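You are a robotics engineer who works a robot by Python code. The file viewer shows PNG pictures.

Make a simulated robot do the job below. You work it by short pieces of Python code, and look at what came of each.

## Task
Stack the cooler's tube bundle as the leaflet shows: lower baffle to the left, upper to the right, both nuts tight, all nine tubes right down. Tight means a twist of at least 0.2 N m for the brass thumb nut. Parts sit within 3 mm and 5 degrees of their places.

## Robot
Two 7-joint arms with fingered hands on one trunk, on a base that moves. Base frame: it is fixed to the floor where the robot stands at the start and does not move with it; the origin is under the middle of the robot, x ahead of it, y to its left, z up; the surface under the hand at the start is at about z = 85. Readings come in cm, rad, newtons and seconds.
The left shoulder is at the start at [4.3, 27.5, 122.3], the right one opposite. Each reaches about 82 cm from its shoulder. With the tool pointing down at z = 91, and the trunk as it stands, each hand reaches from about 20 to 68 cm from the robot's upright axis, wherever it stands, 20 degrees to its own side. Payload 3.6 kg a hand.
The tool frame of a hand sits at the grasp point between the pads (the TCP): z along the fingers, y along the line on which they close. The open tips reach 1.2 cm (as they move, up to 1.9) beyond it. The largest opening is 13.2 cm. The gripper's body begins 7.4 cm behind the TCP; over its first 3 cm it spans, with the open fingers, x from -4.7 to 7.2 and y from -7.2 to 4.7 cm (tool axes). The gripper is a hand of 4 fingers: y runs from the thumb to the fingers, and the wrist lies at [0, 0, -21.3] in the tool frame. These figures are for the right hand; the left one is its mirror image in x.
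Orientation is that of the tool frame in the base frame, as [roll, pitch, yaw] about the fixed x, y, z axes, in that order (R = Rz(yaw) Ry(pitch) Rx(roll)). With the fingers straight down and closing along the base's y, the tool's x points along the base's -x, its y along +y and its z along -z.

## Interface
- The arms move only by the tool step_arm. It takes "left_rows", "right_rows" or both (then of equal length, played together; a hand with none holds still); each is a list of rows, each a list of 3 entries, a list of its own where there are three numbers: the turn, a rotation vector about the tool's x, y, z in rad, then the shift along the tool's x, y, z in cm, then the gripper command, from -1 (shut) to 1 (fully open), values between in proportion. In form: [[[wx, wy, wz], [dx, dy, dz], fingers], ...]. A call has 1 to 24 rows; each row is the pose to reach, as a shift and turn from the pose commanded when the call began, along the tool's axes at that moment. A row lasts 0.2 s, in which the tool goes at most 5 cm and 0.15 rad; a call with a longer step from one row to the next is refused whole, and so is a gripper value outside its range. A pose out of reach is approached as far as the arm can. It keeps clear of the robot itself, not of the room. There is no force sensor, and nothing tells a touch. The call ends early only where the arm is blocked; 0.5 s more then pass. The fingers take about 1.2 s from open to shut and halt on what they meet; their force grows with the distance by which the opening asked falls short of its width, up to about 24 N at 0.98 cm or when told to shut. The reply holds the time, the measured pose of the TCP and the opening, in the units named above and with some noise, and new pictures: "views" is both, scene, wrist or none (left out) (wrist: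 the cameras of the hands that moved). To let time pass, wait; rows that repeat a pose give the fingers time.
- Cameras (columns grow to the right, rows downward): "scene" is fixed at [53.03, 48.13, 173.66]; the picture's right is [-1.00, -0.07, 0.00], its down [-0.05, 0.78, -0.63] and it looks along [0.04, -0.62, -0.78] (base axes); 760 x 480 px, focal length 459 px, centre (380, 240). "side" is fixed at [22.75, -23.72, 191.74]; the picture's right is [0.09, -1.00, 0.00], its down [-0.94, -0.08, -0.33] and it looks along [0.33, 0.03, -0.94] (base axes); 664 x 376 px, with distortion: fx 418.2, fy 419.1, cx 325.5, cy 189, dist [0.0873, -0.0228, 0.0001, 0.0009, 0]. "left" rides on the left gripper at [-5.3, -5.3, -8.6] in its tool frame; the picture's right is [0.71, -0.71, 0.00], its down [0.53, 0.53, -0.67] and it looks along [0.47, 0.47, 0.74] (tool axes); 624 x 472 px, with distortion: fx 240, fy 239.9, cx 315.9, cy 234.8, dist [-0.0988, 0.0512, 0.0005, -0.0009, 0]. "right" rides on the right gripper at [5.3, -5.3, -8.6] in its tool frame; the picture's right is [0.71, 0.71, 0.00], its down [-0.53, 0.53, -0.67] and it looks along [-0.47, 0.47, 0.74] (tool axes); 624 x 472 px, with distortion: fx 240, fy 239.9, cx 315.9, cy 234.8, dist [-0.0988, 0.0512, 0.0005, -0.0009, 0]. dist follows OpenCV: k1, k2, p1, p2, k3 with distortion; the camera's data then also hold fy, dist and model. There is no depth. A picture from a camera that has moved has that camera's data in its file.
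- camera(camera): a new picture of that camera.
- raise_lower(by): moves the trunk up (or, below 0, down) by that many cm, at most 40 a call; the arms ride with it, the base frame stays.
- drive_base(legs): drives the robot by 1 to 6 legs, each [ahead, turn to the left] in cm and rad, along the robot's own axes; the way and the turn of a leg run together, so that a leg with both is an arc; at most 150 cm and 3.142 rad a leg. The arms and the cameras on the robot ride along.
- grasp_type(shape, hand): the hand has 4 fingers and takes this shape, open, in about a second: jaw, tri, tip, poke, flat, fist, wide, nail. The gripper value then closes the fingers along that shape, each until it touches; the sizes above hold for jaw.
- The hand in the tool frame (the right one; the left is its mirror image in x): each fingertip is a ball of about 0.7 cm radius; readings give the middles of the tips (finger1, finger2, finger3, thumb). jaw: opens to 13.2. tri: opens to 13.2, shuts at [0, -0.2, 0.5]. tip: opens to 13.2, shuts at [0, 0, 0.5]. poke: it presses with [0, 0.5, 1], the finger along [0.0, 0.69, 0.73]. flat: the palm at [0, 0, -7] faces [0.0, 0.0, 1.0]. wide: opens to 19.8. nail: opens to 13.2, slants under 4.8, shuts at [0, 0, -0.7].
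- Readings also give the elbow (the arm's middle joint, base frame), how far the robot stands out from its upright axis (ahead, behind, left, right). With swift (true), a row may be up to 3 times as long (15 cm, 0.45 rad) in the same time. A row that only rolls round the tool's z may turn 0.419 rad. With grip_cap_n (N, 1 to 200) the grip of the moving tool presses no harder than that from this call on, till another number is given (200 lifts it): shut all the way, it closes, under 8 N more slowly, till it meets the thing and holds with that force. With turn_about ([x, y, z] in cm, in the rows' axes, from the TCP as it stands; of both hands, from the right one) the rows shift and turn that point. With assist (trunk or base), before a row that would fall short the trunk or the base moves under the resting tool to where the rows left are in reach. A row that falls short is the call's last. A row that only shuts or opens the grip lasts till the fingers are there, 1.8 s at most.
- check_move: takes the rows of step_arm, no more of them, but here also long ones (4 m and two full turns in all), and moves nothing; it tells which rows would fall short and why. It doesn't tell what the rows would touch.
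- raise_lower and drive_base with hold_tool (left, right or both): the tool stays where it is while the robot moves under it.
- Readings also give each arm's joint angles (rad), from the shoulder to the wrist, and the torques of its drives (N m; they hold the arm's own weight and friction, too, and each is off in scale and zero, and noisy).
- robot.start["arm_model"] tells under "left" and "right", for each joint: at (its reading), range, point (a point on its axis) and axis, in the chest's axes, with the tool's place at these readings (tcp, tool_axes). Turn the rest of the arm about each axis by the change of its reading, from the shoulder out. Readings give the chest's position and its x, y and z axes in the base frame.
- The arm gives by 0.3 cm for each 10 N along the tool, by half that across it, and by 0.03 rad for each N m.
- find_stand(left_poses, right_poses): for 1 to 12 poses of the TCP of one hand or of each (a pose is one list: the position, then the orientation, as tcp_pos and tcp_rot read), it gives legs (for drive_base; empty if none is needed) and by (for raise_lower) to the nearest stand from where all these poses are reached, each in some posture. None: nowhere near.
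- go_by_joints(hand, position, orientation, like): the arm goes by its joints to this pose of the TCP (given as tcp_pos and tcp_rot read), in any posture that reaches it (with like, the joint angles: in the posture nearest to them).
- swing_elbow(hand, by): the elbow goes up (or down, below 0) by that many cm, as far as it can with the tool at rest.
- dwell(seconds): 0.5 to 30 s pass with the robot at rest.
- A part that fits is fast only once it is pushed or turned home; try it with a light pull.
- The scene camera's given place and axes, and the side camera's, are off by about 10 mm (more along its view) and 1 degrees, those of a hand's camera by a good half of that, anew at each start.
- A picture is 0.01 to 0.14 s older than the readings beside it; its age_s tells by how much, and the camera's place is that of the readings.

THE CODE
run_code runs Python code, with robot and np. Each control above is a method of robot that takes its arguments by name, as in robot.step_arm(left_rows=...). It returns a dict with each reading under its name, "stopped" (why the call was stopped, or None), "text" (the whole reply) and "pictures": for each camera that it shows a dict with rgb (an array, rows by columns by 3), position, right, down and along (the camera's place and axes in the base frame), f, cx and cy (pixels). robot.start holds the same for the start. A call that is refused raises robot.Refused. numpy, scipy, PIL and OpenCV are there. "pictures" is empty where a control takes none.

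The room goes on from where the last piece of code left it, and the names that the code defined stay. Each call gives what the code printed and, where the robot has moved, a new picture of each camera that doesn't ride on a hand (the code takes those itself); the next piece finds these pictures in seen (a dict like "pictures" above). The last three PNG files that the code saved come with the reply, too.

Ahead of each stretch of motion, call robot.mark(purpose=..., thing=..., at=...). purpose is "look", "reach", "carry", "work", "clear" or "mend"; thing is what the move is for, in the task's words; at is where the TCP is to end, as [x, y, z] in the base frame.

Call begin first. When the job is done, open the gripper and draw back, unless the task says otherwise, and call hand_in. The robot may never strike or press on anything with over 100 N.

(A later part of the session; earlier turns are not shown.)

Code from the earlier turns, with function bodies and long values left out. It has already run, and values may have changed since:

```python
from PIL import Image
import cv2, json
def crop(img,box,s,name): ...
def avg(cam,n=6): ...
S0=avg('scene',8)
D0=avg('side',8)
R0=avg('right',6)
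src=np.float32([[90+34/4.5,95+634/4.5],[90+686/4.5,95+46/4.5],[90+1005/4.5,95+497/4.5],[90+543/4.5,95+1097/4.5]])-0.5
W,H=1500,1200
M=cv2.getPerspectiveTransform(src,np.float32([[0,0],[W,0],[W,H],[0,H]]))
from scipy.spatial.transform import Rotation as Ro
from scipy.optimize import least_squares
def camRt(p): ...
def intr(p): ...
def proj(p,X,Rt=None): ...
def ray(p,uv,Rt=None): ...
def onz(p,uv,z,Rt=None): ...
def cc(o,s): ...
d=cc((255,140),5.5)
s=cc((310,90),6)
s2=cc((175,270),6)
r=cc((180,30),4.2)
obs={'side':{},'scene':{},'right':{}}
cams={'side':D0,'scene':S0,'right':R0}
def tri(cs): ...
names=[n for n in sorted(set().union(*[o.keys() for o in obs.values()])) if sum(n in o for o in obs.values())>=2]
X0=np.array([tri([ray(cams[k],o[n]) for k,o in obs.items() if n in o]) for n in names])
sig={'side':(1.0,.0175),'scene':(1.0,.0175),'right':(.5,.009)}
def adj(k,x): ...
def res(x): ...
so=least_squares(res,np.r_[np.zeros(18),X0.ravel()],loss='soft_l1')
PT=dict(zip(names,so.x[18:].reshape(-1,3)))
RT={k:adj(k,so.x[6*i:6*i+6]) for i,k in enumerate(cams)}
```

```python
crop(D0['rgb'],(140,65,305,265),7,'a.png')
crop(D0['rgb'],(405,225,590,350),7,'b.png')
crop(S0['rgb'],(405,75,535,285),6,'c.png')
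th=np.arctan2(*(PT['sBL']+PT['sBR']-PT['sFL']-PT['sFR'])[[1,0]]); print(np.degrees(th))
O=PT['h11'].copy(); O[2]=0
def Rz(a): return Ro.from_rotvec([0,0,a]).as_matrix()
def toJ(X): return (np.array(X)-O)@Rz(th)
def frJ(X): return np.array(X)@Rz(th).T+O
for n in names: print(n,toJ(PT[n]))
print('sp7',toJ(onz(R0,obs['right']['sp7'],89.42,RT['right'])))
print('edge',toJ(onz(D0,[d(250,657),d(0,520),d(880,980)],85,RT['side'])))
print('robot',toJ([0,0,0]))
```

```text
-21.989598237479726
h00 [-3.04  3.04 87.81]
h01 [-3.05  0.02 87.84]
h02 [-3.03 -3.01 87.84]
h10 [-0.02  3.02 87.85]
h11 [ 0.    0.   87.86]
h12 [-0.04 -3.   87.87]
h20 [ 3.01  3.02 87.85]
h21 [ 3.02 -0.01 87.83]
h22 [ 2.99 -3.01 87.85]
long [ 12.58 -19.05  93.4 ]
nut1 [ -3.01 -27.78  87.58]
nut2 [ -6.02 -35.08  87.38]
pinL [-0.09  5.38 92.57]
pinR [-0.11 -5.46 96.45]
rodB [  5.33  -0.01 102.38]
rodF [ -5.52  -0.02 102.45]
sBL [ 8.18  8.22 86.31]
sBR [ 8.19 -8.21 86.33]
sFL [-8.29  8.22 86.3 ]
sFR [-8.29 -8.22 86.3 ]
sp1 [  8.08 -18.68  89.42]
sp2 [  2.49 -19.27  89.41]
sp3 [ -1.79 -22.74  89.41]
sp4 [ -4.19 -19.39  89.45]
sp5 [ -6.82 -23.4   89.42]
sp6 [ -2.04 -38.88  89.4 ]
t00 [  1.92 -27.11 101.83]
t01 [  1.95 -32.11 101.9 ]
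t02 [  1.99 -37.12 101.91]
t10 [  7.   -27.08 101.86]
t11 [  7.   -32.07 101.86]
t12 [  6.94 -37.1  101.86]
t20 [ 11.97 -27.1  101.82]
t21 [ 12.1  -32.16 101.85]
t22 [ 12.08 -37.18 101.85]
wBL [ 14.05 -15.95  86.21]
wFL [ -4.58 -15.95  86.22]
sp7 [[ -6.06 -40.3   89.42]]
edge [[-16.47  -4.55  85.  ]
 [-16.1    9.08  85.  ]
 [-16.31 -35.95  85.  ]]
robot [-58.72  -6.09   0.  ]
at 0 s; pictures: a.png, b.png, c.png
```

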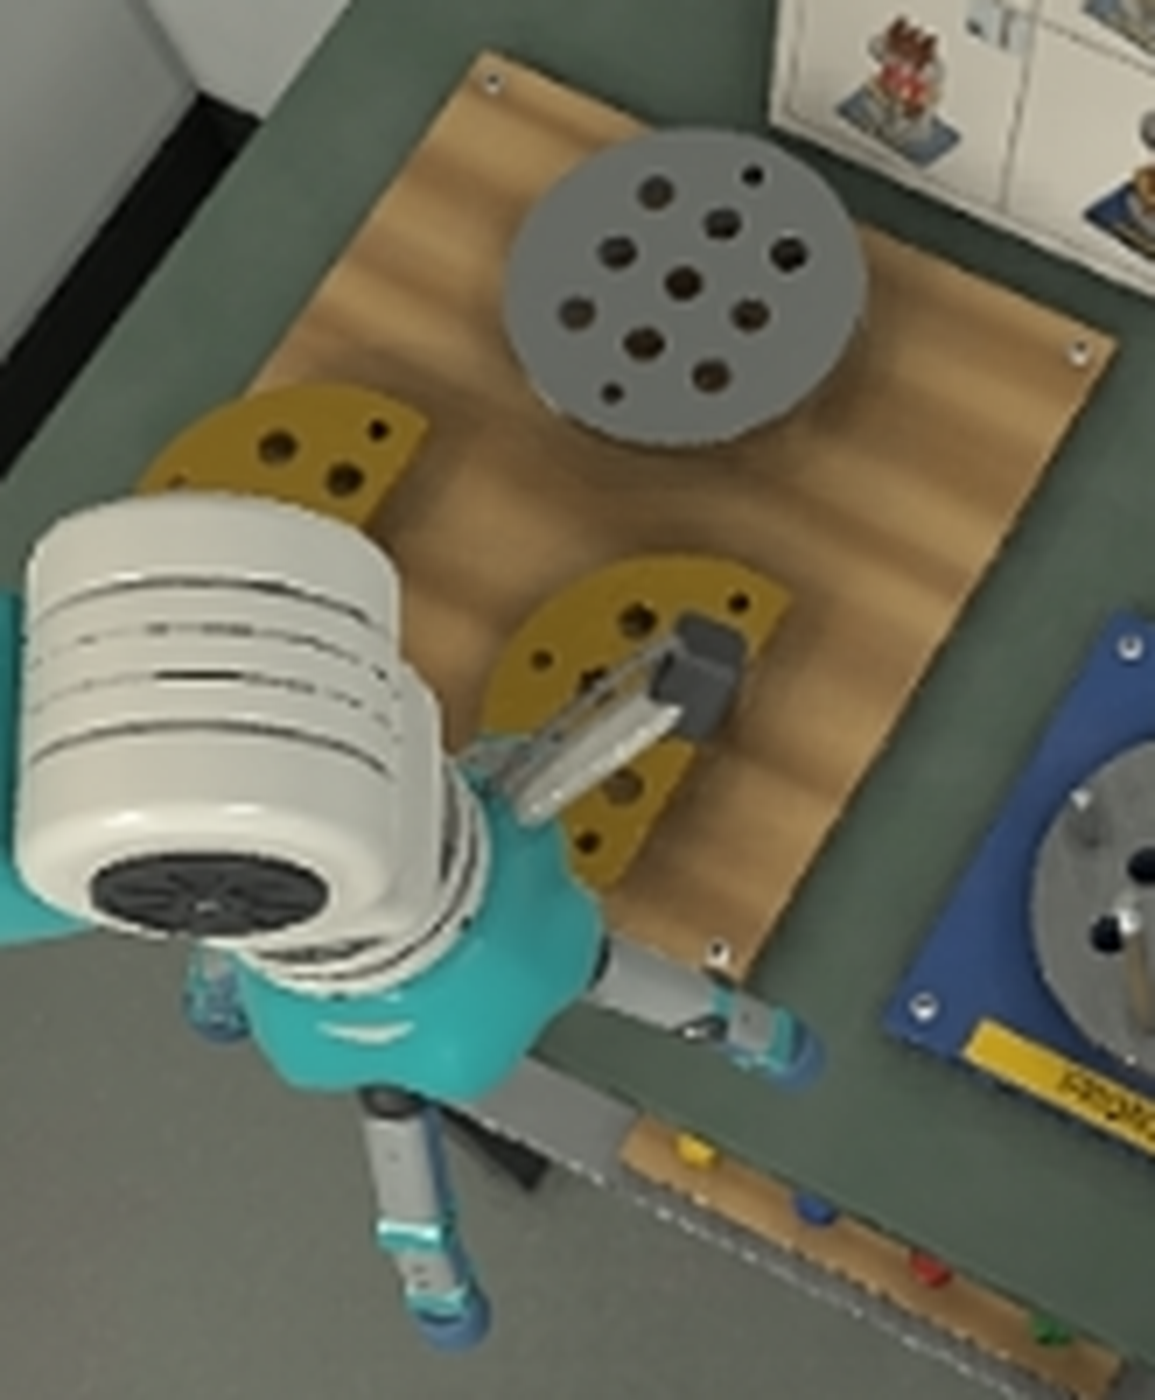

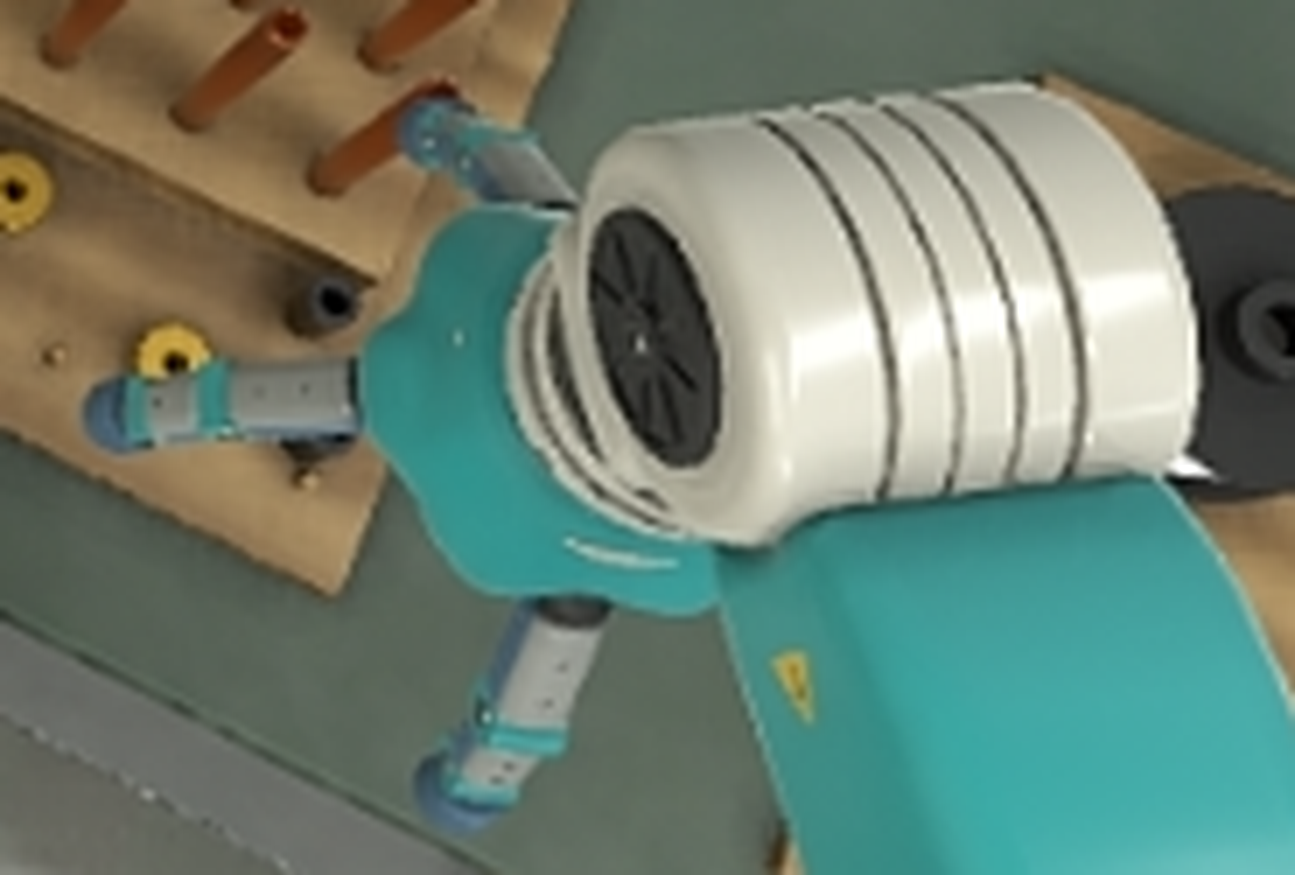

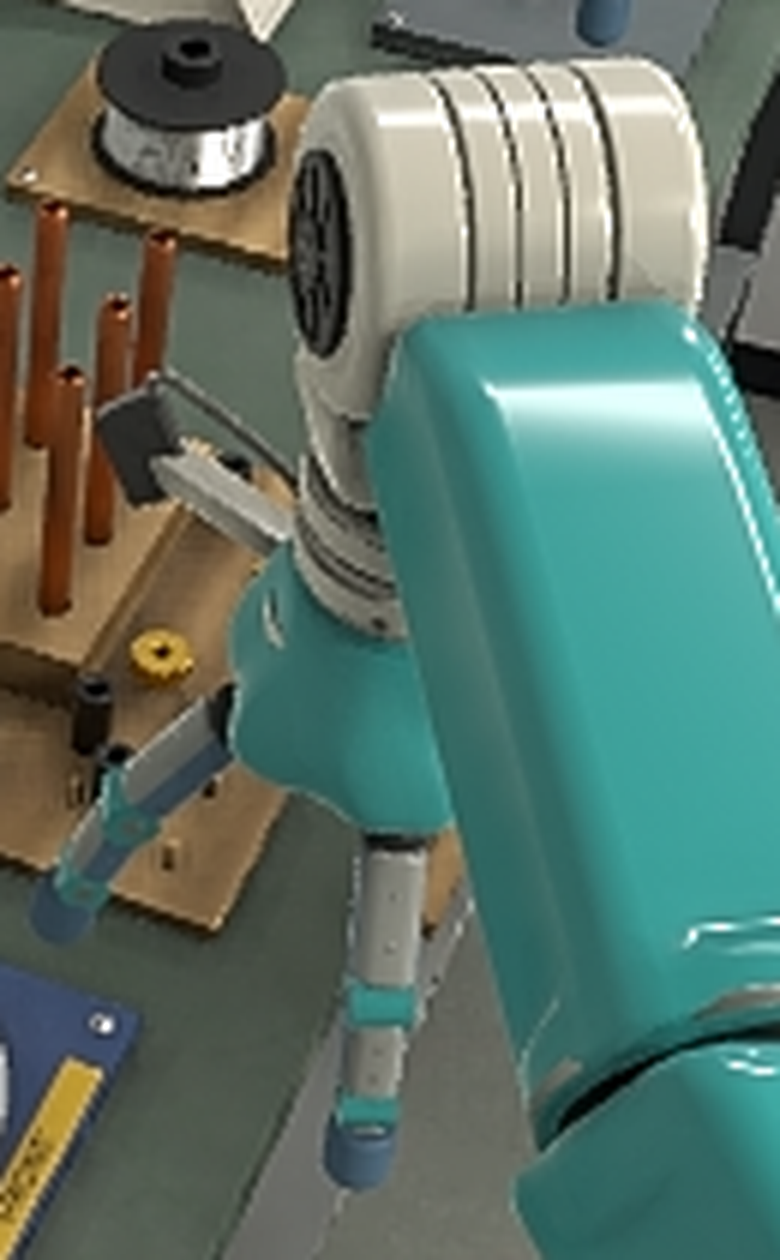

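```python
da=cc((140,65),7); db=cc((405,225),7)
print('palm R',onz(D0,[db(358,385),db(370,440),db(412,500),db(440,560),db(480,590),db(560,597),db(660,613),db(365,345),db(412,295),db(440,225),db(490,205)],129.5,RT['side'])-[32.03,-45.19,0])
pl={'T_c':(s2(473,389),da(683,284)),'T_B':(s2(341,326),da(752,176)),'T_F':(s2(610,455),da(611,392)),
 'T22':(s2(452,282),da(789,254)),'T21':(s2(399,354),da(722,223)),'T20':(s2(343,428),da(656,193)),'T00':(s2(496,502),da(577,314)),'T02':(s2(600,351),da(711,376)),
 'A_B':(s2(881,316),da(738,602)),'A_F':(s2(1166,441),da(587,842)),'A_P':(s2(942,514),da(541,660)),'A20':(s2(899,415),da(638,620)),'A01':(s2(1102,412),da(622,786)),
 'B_B':(s2(621,735),da(378,430)),'B20':(s2(633,859),da(277,447)),'B21':(s2(688,768),da(344,479)),
 'pBR':(s2(576,75),da(1078,352)),'pFR':(s2(1259,369),da(715,950)),'pBL':(s2(88,726),da(492,82))}
for n,(a,b) in pl.items():
    X=tri([ray(S0,a,RT['scene']),ray(D0,b,RT['side'])]); PT[n]=X; print(n,X,toJ(X),np.linalg.norm(proj(S0,X,RT['scene'])-a).round(2))
zz=89.3
print('B',toJ(onz(S0,[s2(621,735),s2(927,888),s2(674,980),s2(772,811),s2(617,675),s2(990,860),s2(640,1025),s2(545,840),s2(750,1052)],zz,RT['scene'])))
print('A',toJ(onz(S0,[s2(881,316),s2(1166,441),s2(942,514),s2(1022,377),s2(875,267),s2(1220,416),s2(915,550),s2(817,385),s2(1020,570)],zz,RT['scene'])))
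print('T',toJ(onz(S0,[s2(473,389),s2(258,425),s2(690,370),s2(515,207),s2(430,590)],PT['T_c'][2],RT['scene'])))
print('leaflet',[toJ(tri([ray(S0,a,RT['scene']),ray(D0,b,RT['side'])])) for a,b in [(cc((90,95),4.5)(543,1097),cc((240,0),7)(72,578)),(cc((90,95),4.5)(1005,497),cc((240,0),7)(985,990)),(cc((90,95),4.5)(686,46),cc((240,0),7)(1275,258))]])
AM=robot.start['arm_model']
def fk(hand,q):
    m=AM[hand]; Rm=np.eye(3); t=np.zeros(3); pts=[]
    for i in range(7):
        pts.append(Rm@np.array(m['point'][i])+t)
        a=np.array(m['axis'][i]); a/=np.linalg.norm(a); Ri=Ro.from_rotvec(a*(q[i]-m['at'][i])).as_matrix(); p=np.array(m['point'][i])
        t=Rm@(p-Ri@p)+t; Rm=Rm@Ri
    return Rm@np.array(m['tcp'])+t, Rm@np.array(m['tool_axes']).T, np.array(pts)
p,Rm,pts=fk('right',AM['right']['at']); print(np.linalg.norm(np.diff(pts,axis=0),axis=1),np.linalg.norm(pts[3]-pts[1]),np.linalg.norm(pts[5]-pts[3]))
```

```text
palm R [[ -0.45   4.33 129.5 ]
 [ -1.54   4.12 129.5 ]
 [ -2.65   3.31 129.5 ]
 [ -3.78   2.79 129.5 ]
 [ -4.29   2.02 129.5 ]
 [ -4.26   0.45 129.5 ]
 [ -4.37  -1.49 129.5 ]
 [  0.39   4.17 129.5 ]
 [  1.52   3.18 129.5 ]
 [  3.04   2.56 129.5 ]
 [  3.57   1.51 129.5 ]]
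T_c [79.63  6.91 90.13] [12.53 30.13 90.13] 0.13
T_B [84.63  4.88 90.19] [17.93 30.13 90.19] 0.12
T_F [74.63  8.97 90.14] [ 7.12 30.18 90.14] 0.15
T22 [81.31  2.96 90.13] [15.57 27.1  90.13] 0.07
T21 [82.44  5.78 90.15] [15.56 30.14 90.15] 0.05
T20 [83.58  8.57 90.13] [15.57 33.16 90.13] 0.19
T00 [77.95 10.83 90.1 ] [ 9.51 33.14 90.1 ] 0.1
T02 [75.71  5.24 90.11] [ 9.53 27.12 90.11] 0.02
A_B [66.59  2.98 89.43] [ 1.91 21.61 89.43] 0.07
A_F [56.47  7.08 89.51] [-9.01 21.63 89.51] 0.03
A_P [63.58 10.04 89.39] [-3.52 27.03 89.39] 0.09
A20 [65.47  6.64 89.47] [-0.5  24.59 89.47] 0.19
A01 [58.72  6.16 89.54] [-6.58 21.61 89.54] 0.24
B_B [72.58 17.89 89.37] [ 1.89 37.68 89.37] 0.14
B20 [71.49 21.6  89.36] [-0.52 40.71 89.36] 0.28
B21 [70.34 18.78 89.41] [-0.53 37.67 89.41] 0.31
pBR [80.22 -8.32 86.05] [18.78 16.24 86.05] 0.02
pFR [53.65  2.55 86.24] [-9.92 16.36 86.24] 0.17
pBL [90.68 17.43 85.94] [18.84 44.03 85.94] 0.16
B [[  1.88  37.66  89.3 ]
 [ -8.98  37.63  89.3 ]
 [ -3.58  43.13  89.3 ]
 [ -3.58  37.66  89.3 ]
 [  3.06  36.11  89.3 ]
 [-10.29  36.09  89.3 ]
 [ -3.37  44.61  89.3 ]
 [  2.17  41.36  89.3 ]
 [ -6.65  43.87  89.3 ]]
A [[  1.94  21.56  89.3 ]
 [ -8.97  21.53  89.3 ]
 [ -3.52  26.99  89.3 ]
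 [ -3.53  21.52  89.3 ]
 [  3.09  19.99  89.3 ]
 [-10.2   19.95  89.3 ]
 [ -3.34  28.46  89.3 ]
 [  2.57  24.75  89.3 ]
 [ -6.73  27.6   89.3 ]]
T [[12.56 30.13 90.13]
 [18.22 34.28 90.13]
 [ 6.39 26.43 90.13]
 [15.35 23.7  90.13]
 [ 9.66 36.54 90.13]]
leaflet [array([22.86, 33.13, 85.02]), array([22.81, -9.13, 85.33]), array([ 37.78,  -9.05, 111.74])]
[ 6.81  9.36 22.03  9.67 19.59  5.5 ] 31.33211930272193 28.95152845706078
at 0 s; pictures: none, as the robot has not moved
```

```python
for n,a,b in [('green',s2(1332,703),da(1050,1332)),('yellow',s2(1140,1120),da(695,1147)),('estop',(497,408),(278,346)),('basecornerR',(468,373),(324,331))]:
    X=tri([ray(S0,a,RT['scene']),ray(D0,b,RT['side'])]); print(n,X,toJ(X),np.linalg.norm(proj(S0,X,RT['scene'])-a).round(2))
print('rack',[ (toJ(tri([ray(S0,a,RT['scene']),ray(D0,b,RT['side'])]))) for a,b in [(s(650,585),d(790,525)),(s(345,470),d(917,248))]])
print('rackR',toJ(tri([ray(R0,r(441,640),RT['right']),ray(D0,d(790,525),RT['side'])])))
print('pegs',toJ(onz(D0,[d(590,607),d(683,655),d(773,698),d(868,746),d(1067,845)],87.3,RT['side'])), toJ(onz(R0,[r(635,672),r(559,508),r(513,408),r(462,300),r(404,178)],87.3,RT['right'])))
def Rdown(hand,phi):
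    # tool pointing down, camera standing toward direction phi (deg, jig frame)
    base=Ro.from_euler('xyz',[np.pi,0,np.pi]).as_matrix()
    a0=-135 if hand=='right' else -45
    return Rz(np.radians(phi-a0)+th)@base
def pose(hand,pJ,phi): return list(frJ(pJ))+list(Ro.from_matrix(Rdown(hand,phi)).as_euler('xyz'))
print(robot.find_stand(left_poses=[pose('left',[12.5,30.1,90],90),pose('left',[0,-2,106],-90),pose('left',[0,2,92],90),pose('left',[-3.5,39.7,89.5],90)],
  right_poses=[pose('right',[12,-37,116],90),pose('right',[3,3,117],90),pose('right',[0,5.4,91],90),pose('right',[12.6,-19,93],90),pose('right',[-6,-40,89],-66)])['text'])
```

```text
green [49.84 -6.19 32.61] [-10.19   6.84  32.61] 1.17
yellow [58.25 14.64 32.93] [-10.18  29.3   32.93] 0.83
estop [17.14 -4.82 23.17] [-41.02  -4.14  23.17] 0.56
basecornerR [ 23.81 -21.41  10.82] [-28.62 -17.02  10.82] 0.33
rack [array([ -0.45, -24.22,  88.31]), array([ 14.28, -24.14,  89.31])]
rackR [ -0.61 -24.17  89.42]
pegs [[ -7.7  -17.67  87.3 ]
 [ -7.76 -22.35  87.3 ]
 [ -7.68 -26.74  87.3 ]
 [ -7.69 -31.33  87.3 ]
 [ -7.65 -40.65  87.3 ]] [[ -7.66 -17.85  87.3 ]
 [ -7.61 -26.92  87.3 ]
 [ -7.61 -31.6   87.3 ]
 [ -7.58 -36.1   87.3 ]
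 [ -7.53 -40.6   87.3 ]]
legs: [[30.0, 0.0], [0.0, -0.262]]
by: 0.0
at 0 s; pictures: scene, side
```

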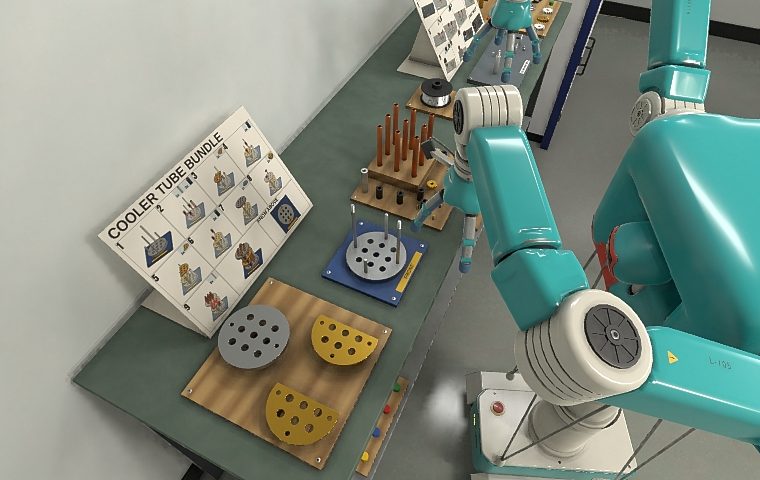

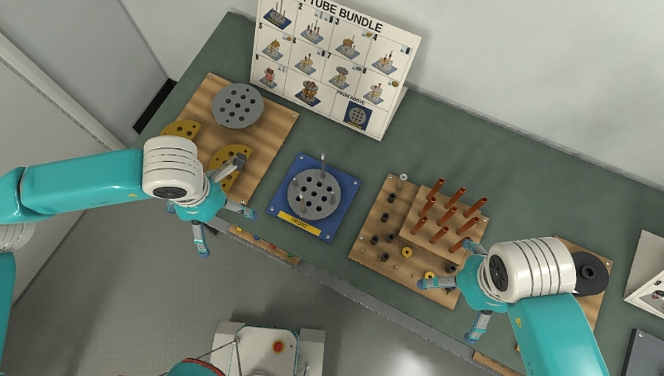

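```python
def ik(hand,pos,Rm,chest,cax,q0):
    rg=np.array(AM[hand]['range']); pc=cax@(np.array(pos)-chest); Rc=cax@Rm
    def f(q):
        p,R_,pts=fk(hand,q); return np.r_[p-pc,30*Ro.from_matrix(R_@Rc.T).as_rotvec(),0.02*(q-q0)]
    so=least_squares(f,np.clip(q0,rg[:,0]+.06,rg[:,1]-.06),bounds=(rg[:,0]+.05,rg[:,1]-.05))
    return so.x,np.linalg.norm(so.fun[:6]),cax.T@fk(hand,so.x)[2][3]+chest
tests={'left':[([12.5,30.1,90],90),([12.5,30.1,105],90),([0,-2,106],-90),([0,2,92],90),([-3.5,39.7,89.5],90),([-3.5,23.7,89.5],90),([0,0,100],90)],
 'right':[([12,-37,116],90),([3,3,118],90),([0,5.4,91],90),([12.6,-19,93],90),([-6,-40,89],-66),([5.4,0,96],90),([5.4,0,108],90),([-5.4,0,101],0)]}
for u0 in (-43,-39):
  chest=frJ([u0+.5,0,119.8]); cax=Rz(th).T
  for hand in tests:
    for pJ,phi in tests[hand]:
        q0=np.array([1.0,1.2,-0.6,1.2,-1.0,1.6,0.]) if hand=='left' else np.array([1.0,1.2,0.6,1.2,-1.0,1.6,0.])
        best=min([ik(hand,frJ(pJ),Rdown(hand,phi),chest,cax,np.r_[qq[:6],q7]) for qq in (q0,np.array(AM[hand]['at'])) for q7 in (-1.5,1.5)],key=lambda t:round(t[1],1))
        print(u0,hand,pJ,phi,best[0],round(best[1],2),toJ(best[2]))
```

```text
-43 left [12.5, 30.1, 90] 90 [ 1.02  0.76 -0.87  1.23 -1.93  1.61  1.35] 0.0 [-13.26  43.28 111.29]
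-43 left [12.5, 30.1, 105] 90 [ 1.3   0.89 -0.94  1.29 -1.68  1.78  1.41] 0.0 [-12.03  44.34 120.57]
-43 left [0, -2, 106] -90 [ 1.58  0.33 -1.12  1.44 -1.57  1.72 -0.94] 0.0 [ -7.33  25.66 122.91]
-43 left [0, 2, 92] 90 [ 0.98  0.16 -0.79  1.53 -2.26  1.96  1.97] 0.0 [-12.42  26.49 104.15]
-43 left [-3.5, 39.7, 89.5] 90 [ 0.5   1.2  -0.58  1.93 -1.88  1.6   1.46] 0.0 [-27.66  55.62 110.88]
-43 left [-3.5, 23.7, 89.5] 90 [ 0.6   0.69 -0.58  2.   -2.15  1.96  1.76] 0.0 [-20.85  44.88 101.41]
-43 left [0, 0, 100] 90 [ 1.26  0.25 -0.9   1.51 -1.92  1.9   2.14] 0.0 [ -8.55  26.32 112.81]
-43 right [12, -37, 116] 90 [ 1.47  1.01 -0.91  1.13 -1.61  1.96 -1.92] 0.0 [-13.42 -45.73 126.56]
-43 right [3, 3, 118] 90 [ 1.77  0.24 -0.91  1.09 -1.58  1.96 -1.12] 0.0 [ -8.57 -21.22 128.46]
-43 right [0, 5.4, 91] 90 [ 1.18  0.05 -1.    1.27 -2.1   1.74 -1.08] 0.0 [-10.72 -21.26 108.78]
-43 right [12.6, -19, 93] 90 [ 1.09  0.51 -0.78  1.21 -2.06  1.76 -1.63] 0.0 [-10.47 -36.03 110.36]
-43 right [-6, -40, 89] -66 [ 0.24  0.87 -0.13  2.   -2.16  1.96  0.88] 0.0 [-30.93 -51.34 100.94]
-43 right [5.4, 0, 96] 90 [ 1.25  0.18 -0.9   1.24 -2.04  1.81 -1.22] 0.0 [ -8.99 -24.52 111.86]
-43 right [5.4, 0, 108] 90 [ 1.47  0.22 -0.81  1.22 -1.86  1.96 -1.18] 0.0 [ -7.6  -23.81 119.22]
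-43 right [-5.4, 0, 101] 0 [ 1.24  0.26 -0.91  1.73 -1.86  1.96  0.77] 0.0 [ -8.7  -26.93 112.21]
-39 left [12.5, 30.1, 90] 90 [ 0.89  0.81 -0.77  1.47 -1.98  1.68  1.45] 0.0 [-11.78  45.72 109.3 ]
-39 left [12.5, 30.1, 105] 90 [ 1.23  0.99 -0.9   1.52 -1.64  1.79  1.54] 0.0 [-10.04  47.18 120.16]
-39 left [0, -2, 106] -90 [ 1.56  0.35 -1.11  1.61 -1.56  1.73 -0.8 ] 0.0 [ -3.28  26.38 122.62]
-39 left [0, 2, 92] 90 [ 0.96  0.21 -0.88  1.69 -2.18  1.96  2.13] 0.0 [ -8.49  28.05 103.97]
-39 left [-3.5, 39.7, 89.5] 90 [ 0.35  1.25 -0.49  2.07 -1.88  1.59  1.52] 0.0 [-26.82  56.83 111.04]
-39 left [-3.5, 23.7, 89.5] 90 [ 0.54  0.75 -0.61  2.15 -2.12  1.96  1.86] 0.0 [-18.57  46.53 101.34]
-39 left [0, 0, 100] 90 [ 1.22  0.24 -0.9   1.68 -1.91  1.96  2.27] 0.0 [ -4.99  26.72 111.34]
-39 right [12, -37, 116] 90 [ 1.41  1.13 -0.88  1.38 -1.52  1.96 -1.79] 0.0 [-11.98 -48.91 126.3 ]
-39 right [3, 3, 118] 90 [ 1.75  0.28 -0.91  1.29 -1.5   1.96 -0.95] 0.0 [ -4.25 -22.76 128.26]
-39 right [0, 5.4, 91] 90 [ 1.13  0.07 -1.03  1.44 -2.1   1.79 -0.95] 0.0 [ -7.07 -22.26 107.55]
-39 right [12.6, -19, 93] 90 [ 1.01  0.58 -0.77  1.45 -2.04  1.8  -1.5 ] 0.0 [ -7.96 -38.64 108.9 ]
-39 right [-6, -40, 89] -66 [ 0.12  0.9  -0.08  2.14 -2.13  1.96  0.93] 0.0 [-30.41 -52.38 100.87]
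-39 right [5.4, 0, 96] 90 [ 1.2   0.22 -0.92  1.44 -2.01  1.85 -1.08] 0.0 [ -5.31 -26.03 110.54]
-39 right [5.4, 0, 108] 90 [ 1.45  0.28 -0.86  1.42 -1.77  1.96 -1.01] 0.0 [ -3.46 -25.55 118.96]
-39 right [-5.4, 0, 101] 0 [ 1.24  0.26 -0.95  1.87 -1.81  1.96  0.91] 0.0 [ -4.74 -27.08 112.08]
at 0 s; pictures: none, as the robot has not moved
```

```python
def state(n=1):
    rs=[robot.camera(camera='scene') for i in range(n)]
    return rs
print(list(robot.camera(camera='scene').keys()))
robot.mark(purpose='reach',thing='long spacer (stand squarely before the jig)',at=[float(x) for x in frJ([-11,-45,121.3])])
r_=robot.drive_base(legs=[[12,0.05],[5,-0.434]])
print(r_['text'])
```

```text
['stopped', 'text', 'taken', 'pictures']
time: 3.1
left_tcp_pos: [56.01, -15.07, 117.66]
left_tcp_rot: [-3.141, -0.003, 2.751]
left_gripper_width: 13.21
left_shape: jaw
left_fingertips: [[-7.25, 0.03, 0.53], [0.05, 7.33, 0.49], [7.27, 0.08, 0.49], [0.03, -7.25, 0.51]]
left_joint angles: [1.862, 0.464, -1.14, 1.407, -1.285, 1.778, -0.183]
left_joint torques: [14.47, 4.38, 7.98, -1.2, -0.04, -0.12, 0.04]
left_elbow: [58.88, 12.71, 132.64]
right_tcp_pos: [29.67, -52.93, 121.24]
right_tcp_rot: [-3.141, -0.003, 2.752]
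right_gripper_width: 13.22
right_shape: jaw
right_fingertips: [[7.11, 0.01, 0.48], [0.07, 7.2, 0.61], [-7.21, -0.03, 0.53], [0.03, -7.28, 0.48]]
right_joint angles: [0.169, 2.388, -0.028, 1.854, -0.749, 1.492, 1.794]
right_joint torques: [4.49, 7.82, 3.45, -3.97, 0.0, 0.07, -0.03]
right_elbow: [1.45, -46.3, 142.88]
trunk travel left (down, up): [-47.5, 20.1]
robot x, y, heading: [17.07, 0.66, -0.388]
stands out: [49.9, 26.0, 35.0, 56.8]
chest position: [17.68, 0.84, 119.71]
chest axes: [[0.9251, -0.3793, -0.0153], [0.3794, 0.9253, 0.0001], [0.0142, -0.0059, 0.9999]]
at 3 s; pictures: scene, side
```

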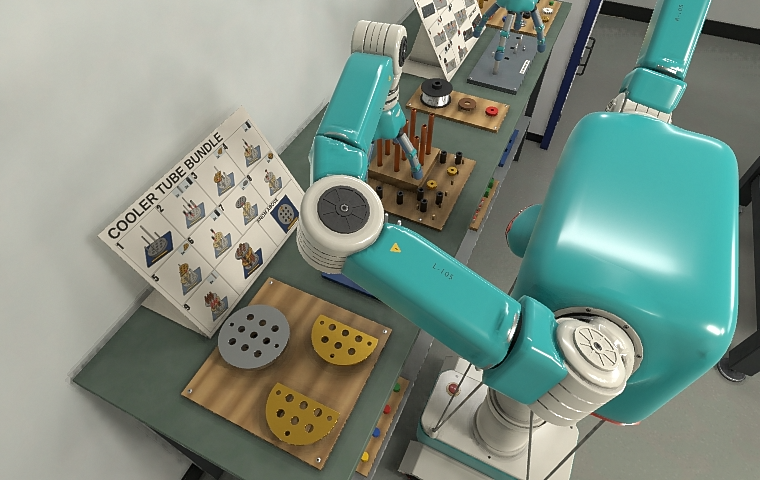

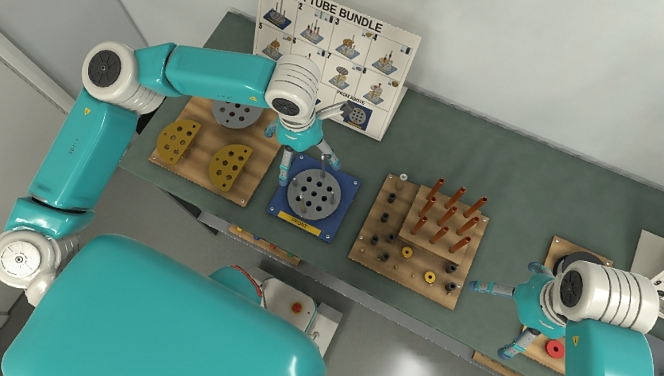

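```python
last=r_
L1=avg('left',6); R1=avg('right',6); D1=avg('side',6); S1=avg('scene',6)
for p in (L1,R1): print({a:b for a,b in p.items() if a in('position','right','down','along')})
crop(L1['rgb'],(150,0,480,300),4,'a.png')
crop(R1['rgb'],(190,90,420,380),4.5,'b.png')
crop(D1['rgb'],(340,160,500,320),8,'c.png')
```

```text
{'position': array([ 58.97, -22.09, 126.33]), 'right': array([-0.92, -0.39,  0.  ]), 'down': array([-0.29,  0.68,  0.67]), 'along': array([-0.26,  0.62, -0.74])}
{'position': array([ 22.65, -55.88, 129.93]), 'right': array([-0.39,  0.92, -0.  ]), 'down': array([0.69, 0.29, 0.67]), 'along': array([ 0.62,  0.26, -0.75])}
at 3 s; pictures: a.png, b.png, c.png
```

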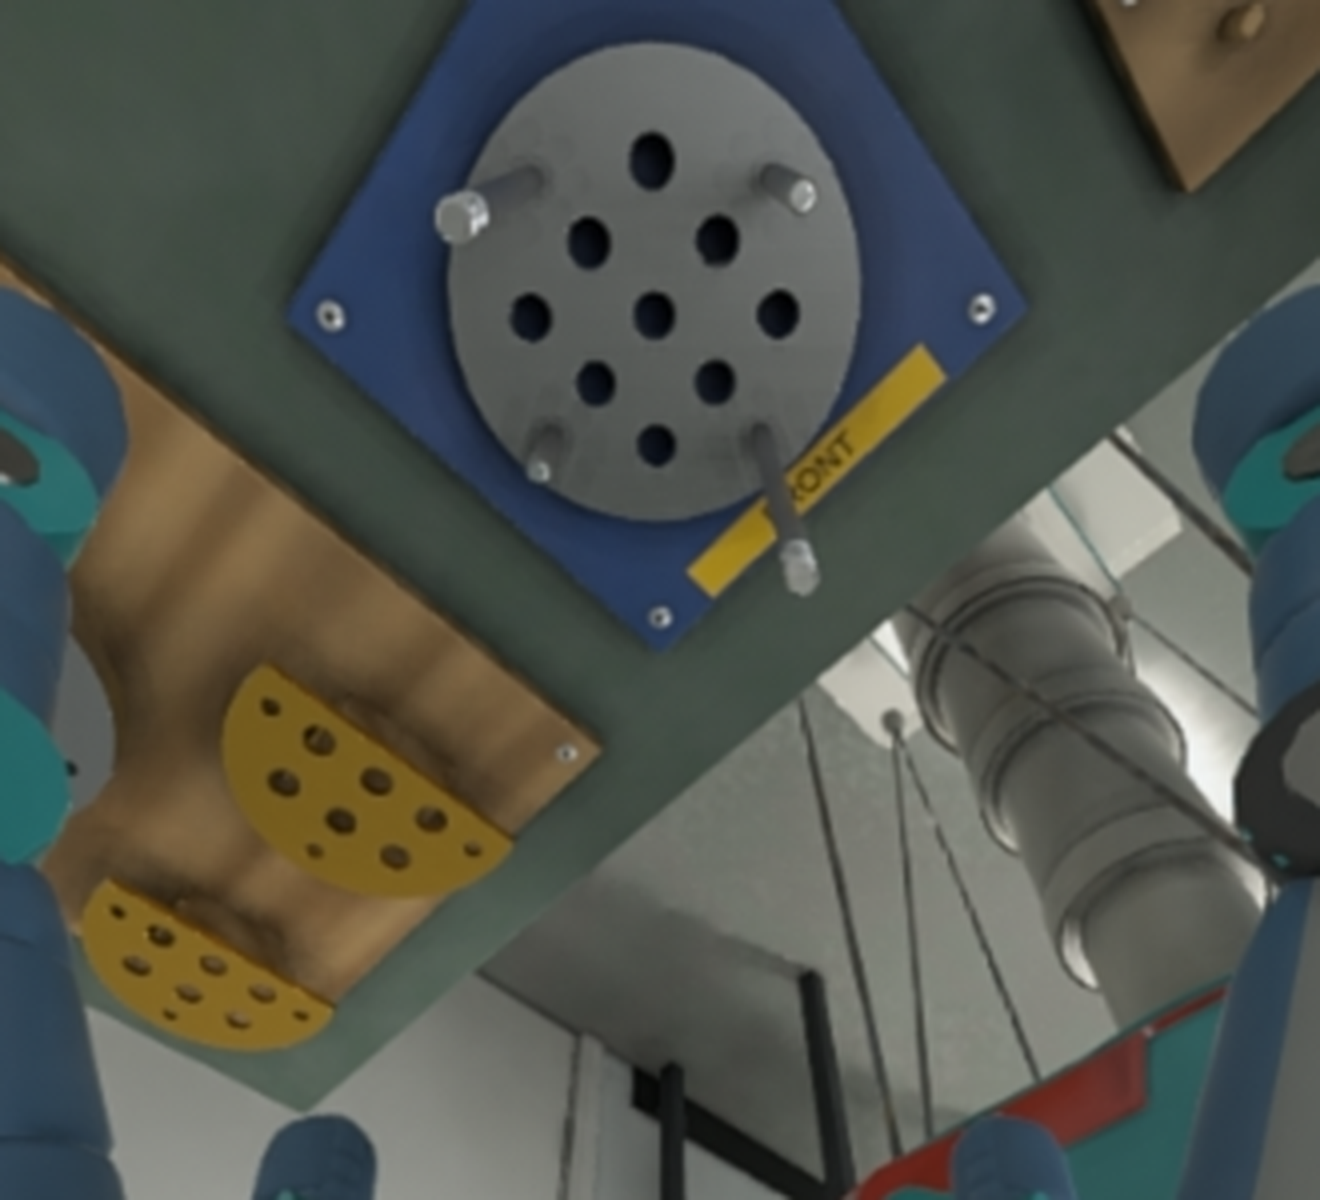

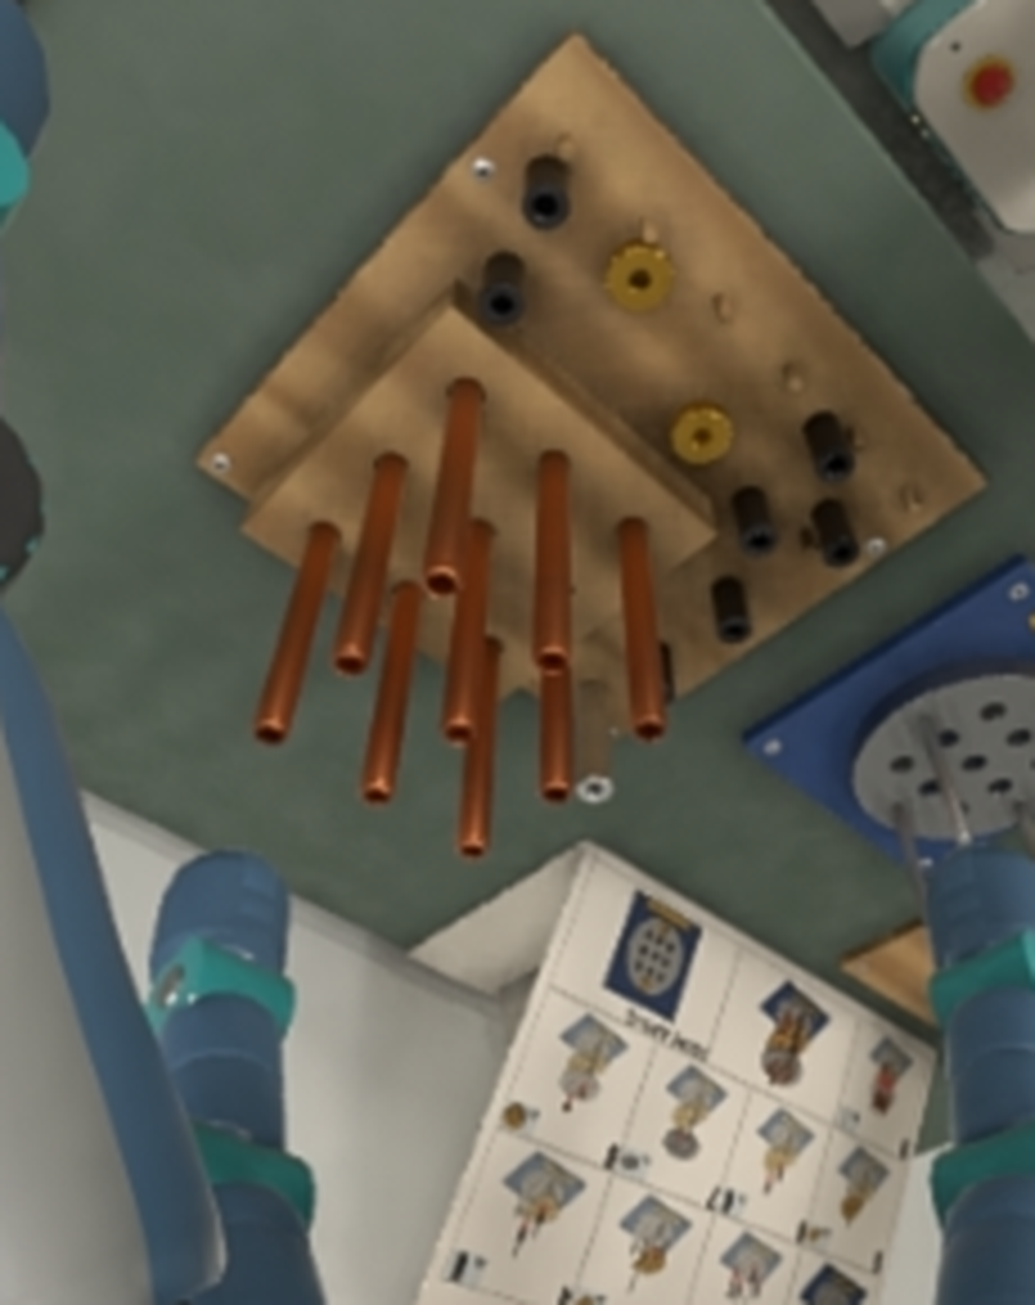

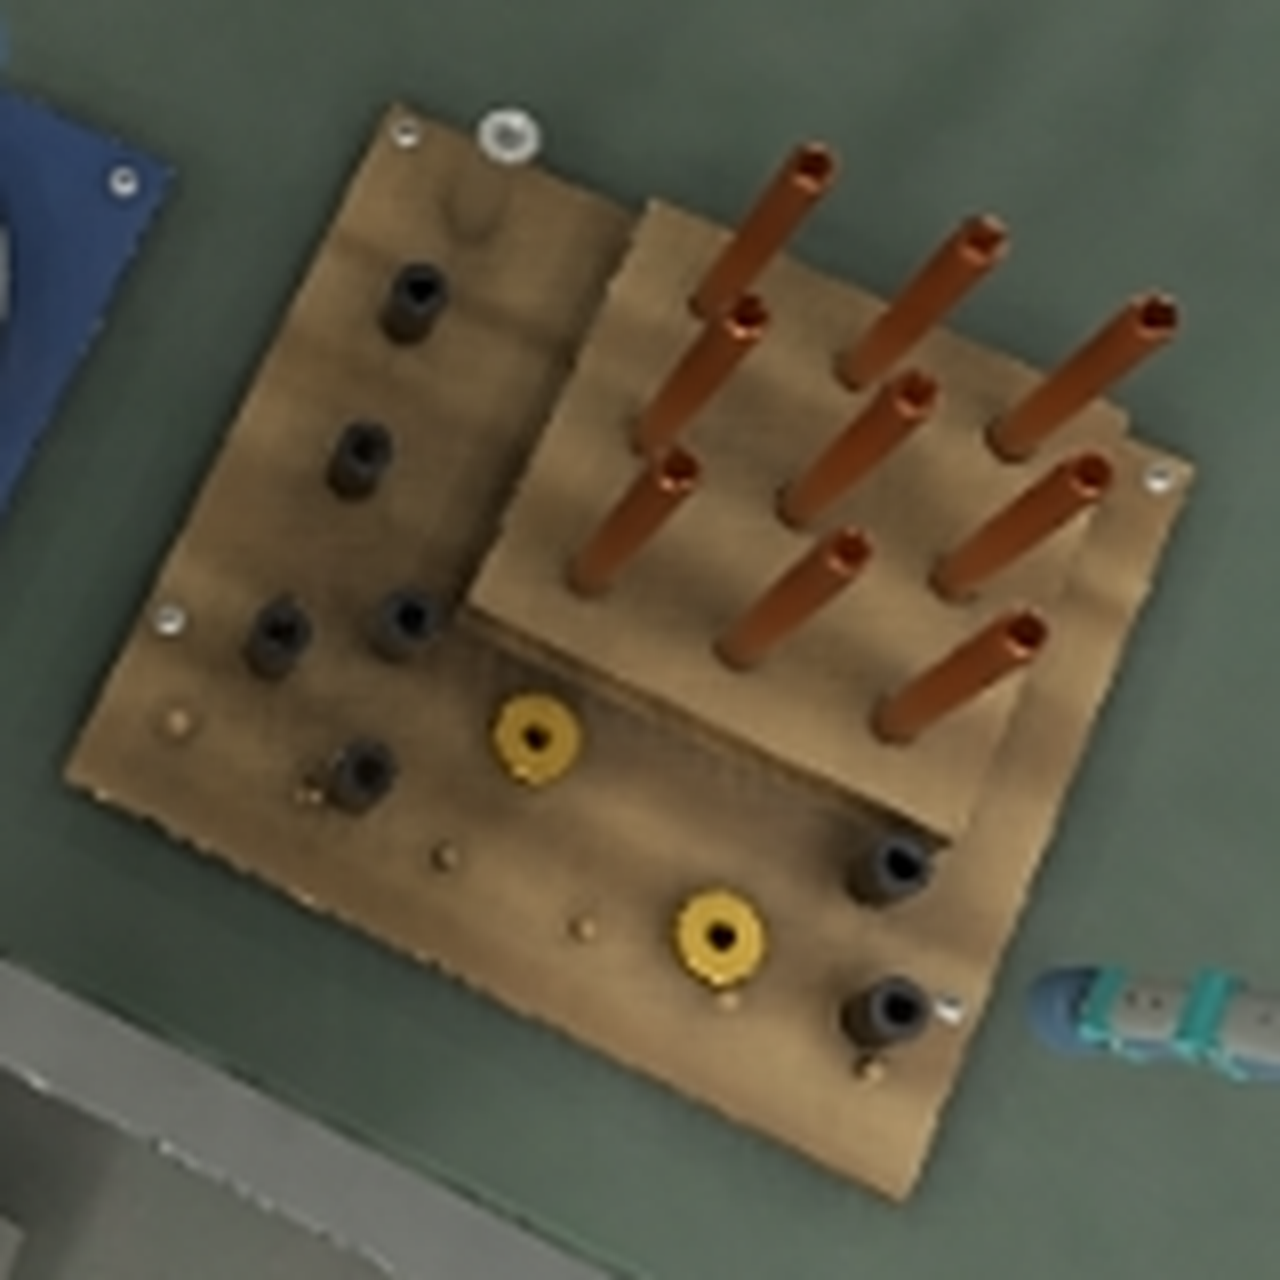

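```python
l1=cc((150,0),4); r1=cc((190,90),4.5); d1=cc((340,160),8)
obs['side'].update(sp7=d1(903,1008),wFR=d1(948,1008),kFL=d1(470,603),kFR=d1(950,840),kBL=d1(652,198),t02=d1(1025,632),sp6=d1(903,866),nut2=d1(721,936),nut1=d1(536,738),sp4=d1(283,630),sp3=d1(413,617),sp5=d1(369,770))
for n,(a,b) in pl.items(): obs['scene'][n]=a; obs['side'][n]=b
obs['scene'].update(B_F=s2(927,888),B_P=s2(674,980),A11=s2(1022,377),B11=s2(772,811),A10=s2(979,452),B10=s2(719,903))
obs['right'].update(kFL=r(441,640),kFR=r(240,287))
VIEWS=[('side',D0,obs['side']),('scene',S0,obs['scene']),('right',R0,obs['right'])]
VIEWS.append(('left',L1,dict(h22=l1(652,161),h21=l1(589,242),h20=l1(531,317),h12=l1(717,240),h11=l1(654,315),h10=l1(596,383),h02=l1(778,313),h01=l1(715,382),h00=l1(656,444),
  sBL=l1(330,316),sFR=l1(982,309),sFL=l1(659,618),rodB=l1(459,218),rodF=l1(801,578),pinR=l1(803,197),pinL=l1(539,470),pFR=l1(567,752),
  A_B=l1(270,707),A_F=l1(473,849),A_P=l1(315,851),A11=l1(376,780),A10=l1(341,820),A20=l1(284,782),A01=l1(431,819),B_B=l1(118,912),B_F=l1(301,1016),B_P=l1(170,1015),B11=l1(213,964),B10=l1(189,994),B20=l1(137,965),B21=l1(161,936))))
VIEWS.append(('right',R1,dict(sp7=r1(546,204),sp6=r1(502,303),nut2=r1(640,278),nut1=r1(702,436),sp5=r1(836,464),sp4=r1(841,551),sp3=r1(759,539),sp2=r1(733,629),long=r1(594,789),
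  wFR=r1(483,168),wBR=r1(221,462),wFL=r1(876,547),t02=r1(441,581),t12=r1(350,661),t22=r1(271,732),t01=r1(552,660),t11=r1(459,732),t21=r1(377,793),t00=r1(650,729),t10=r1(555,792),t20=r1(473,848),
  sBR=r1(772,747),sFR=r1(1019,592),h22=r1(902,764),h02=r1(993,711),h11=r1(974,763),kFR=r1(452,307),kFL=r1(715,535))))
CORR={k:np.zeros(6) for k in ('side','scene','right','left')}
def cam(k,p,x=None):
    # correction held in the camera's own axes
    x=CORR[k] if x is None else x
    Rm,c=camRt(p); return Ro.from_rotvec(x[3:]).as_matrix()@Rm, c+Rm.T@x[:3]
def bundle(verbose=True,skip=()):
    global PT
    V=[v for i,v in enumerate(VIEWS) if i not in skip]
    nm=[n for n in sorted(set().union(*[v[2].keys() for v in V])) if sum(n in v[2] for v in V)>=2]
    X0=np.array([tri([ray(p,o[n],cam(k,p)) for k,p,o in V if n in o]) for n in nm])
    ks=list(CORR); nv=len(V); idxs=[[j for j,n in enumerate(nm) if n in o] for k,p,o in V]; uvs=[np.array([o[nm[j]] for j in ix]) for (k,p,o),ix in zip(V,idxs)]
    grps=[[j for j,n in enumerate(nm) if f(n)] for f in (lambda n:n[0]=='h',lambda n:n[0]=='t',lambda n:n in('sBL','sBR','sFL','sFR'),lambda n:n[:2]=='sp' and len(n)==3,lambda n:n[0] in 'AB',lambda n:n[0]=='T',lambda n:n[0]=='k',lambda n:n[:3]=='nut',lambda n:n[:3]=='rod')]
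    def f(x,full=False):
        C=dict(zip(ks,x[:24].reshape(4,6))); E=x[24:24+6*nv].reshape(nv,6); X=x[24+6*nv:].reshape(-1,3); out=[];per=[]
        for i,(k,p,o) in enumerate(V):
            e=proj(p,X[idxs[i]],cam(k,p,C[k]+E[i]))-uvs[i]; per.append(e); out.append(e.ravel()/.3)
            out.append(E[i]/(np.r_[[.025]*3,[.001]*3] if k in('left','right') else 1e-4))
        for k in ks: out.append(C[k]/(np.r_[[.35]*3,[.008]*3] if k in('left','right') else np.r_[[.8]*3,[.012]*3]))
        for g in grps:
            if g: out.append((X[g,2]-X[g,2].mean())/.05)
        return (np.concatenate(out),per,E) if full else np.concatenate(out)
    so=least_squares(f,np.r_[np.concatenate([CORR[k] for k in ks]),np.zeros(6*nv),X0.ravel()],loss='soft_l1',x_scale='jac',max_nfev=40)
    for k,x in zip(ks,so.x[:24].reshape(4,6)): CORR[k]=x
    PT.update(dict(zip(nm,so.x[24+6*nv:].reshape(-1,3))))
    _,per,E=f(so.x,True)
    if verbose:
        for k in ks: print(k,CORR[k]*[1,1,1,57.3,57.3,57.3])
        for i,(k,p,o) in enumerate(V): 
            e=np.linalg.norm(per[i],axis=1); print(i,k,'rms',np.sqrt((e**2).mean()).round(2),'worst',nm[idxs[i][e.argmax()]],e.max().round(1),E[i]*[1,1,1,57.3,57.3,57.3])
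    return nm
nm=bundle()
for n in nm: print(n,toJ(PT[n]))
```

```text
side [-0.63  0.16 -0.88  0.24  0.16 -0.36]
scene [ 1.01  0.08  0.08 -0.06 -0.16 -0.43]
right [-0.65 -0.04 -0.    0.22  0.   -0.45]
left [ 0.13  0.3   0.46 -0.03  0.47 -0.22]
0 side rms 0.29 worst rodF 1.4 [-0.  0. -0.  0.  0. -0.]
1 scene rms 0.17 worst pinR 0.7 [ 0.  0.  0. -0. -0. -0.]
2 right rms 0.28 worst t20 0.6 [-0.    0.   -0.01 -0.02 -0.01  0.02]
3 left rms 0.15 worst rodF 0.3 [ 0.    0.    0.   -0.    0.01 -0.  ]
4 right rms 0.21 worst kFR 0.6 [ 0.   -0.    0.01  0.02  0.01 -0.02]
A01 [-6.18 21.66 89.53]
A10 [-3.16 24.67 89.52]
A11 [-3.14 21.65 89.52]
A20 [-0.11 24.65 89.53]
A_B [ 2.28 21.67 89.53]
A_F [-8.63 21.69 89.53]
A_P [-3.17 27.1  89.53]
B10 [-3.17 40.79 89.53]
B11 [-3.14 37.76 89.51]
B20 [-0.11 40.79 89.52]
B21 [-0.13 37.75 89.53]
B_B [ 2.27 37.76 89.53]
B_F [-8.57 37.78 89.55]
B_P [-3.15 43.23 89.52]
T00 [ 9.91 33.2  90.26]
T02 [ 9.92 27.16 90.25]
T20 [16.   33.19 90.26]
T21 [15.97 30.17 90.26]
T22 [15.98 27.13 90.26]
T_B [18.37 30.15 90.27]
T_F [ 7.52 30.23 90.26]
T_c [12.95 30.17 90.26]
h00 [-2.67  2.99 87.81]
h01 [-2.7  -0.03 87.82]
h02 [-2.69 -3.08 87.82]
h10 [ 0.34  2.98 87.83]
h11 [ 0.34 -0.04 87.84]
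h12 [ 0.34 -3.08 87.83]
h20 [ 3.37  2.98 87.83]
h21 [ 3.37 -0.07 87.82]
h22 [ 3.35 -3.09 87.83]
kFL [ -0.19 -24.31  89.1 ]
kFR [ -0.31 -40.32  89.08]
long [ 12.96 -19.23  93.34]
nut1 [ -2.73 -27.96  87.55]
nut2 [ -5.85 -35.33  87.56]
pBL [19.23 44.05 86.18]
pBR [19.18 16.22 86.13]
pFR [-9.53 16.34 86.1 ]
pinL [ 0.33  5.38 92.54]
pinR [ 0.23 -5.5  96.42]
rodB [  5.7   -0.09 102.38]
rodF [ -5.07  -0.02 102.39]
sBL [ 8.61  8.22 86.32]
sBR [ 8.58 -8.34 86.31]
sFL [-7.94  8.26 86.32]
sFR [-8.   -8.32 86.32]
sp1 [  8.43 -18.85  89.38]
sp2 [  2.82 -19.45  89.37]
sp3 [ -1.53 -22.92  89.38]
sp4 [ -3.83 -19.53  89.39]
sp5 [ -6.55 -23.61  89.39]
sp6 [ -1.81 -39.12  89.39]
sp7 [ -5.83 -40.54  89.39]
t00 [  2.25 -27.32 101.81]
t01 [  2.28 -32.35 101.84]
t02 [  2.28 -37.39 101.84]
t10 [  7.35 -27.31 101.81]
t11 [  7.34 -32.32 101.82]
t12 [  7.29 -37.4  101.82]
t20 [ 12.33 -27.32 101.81]
t21 [ 12.38 -32.38 101.82]
t22 [ 12.38 -37.41 101.82]
wBL [ 14.42 -16.11  86.17]
wBR [ 14.41 -42.58  86.15]
wFL [ -4.26 -16.07  86.16]
wFR [ -4.32 -42.57  86.01]
at 3 s; pictures: none, as the robot has not moved
```

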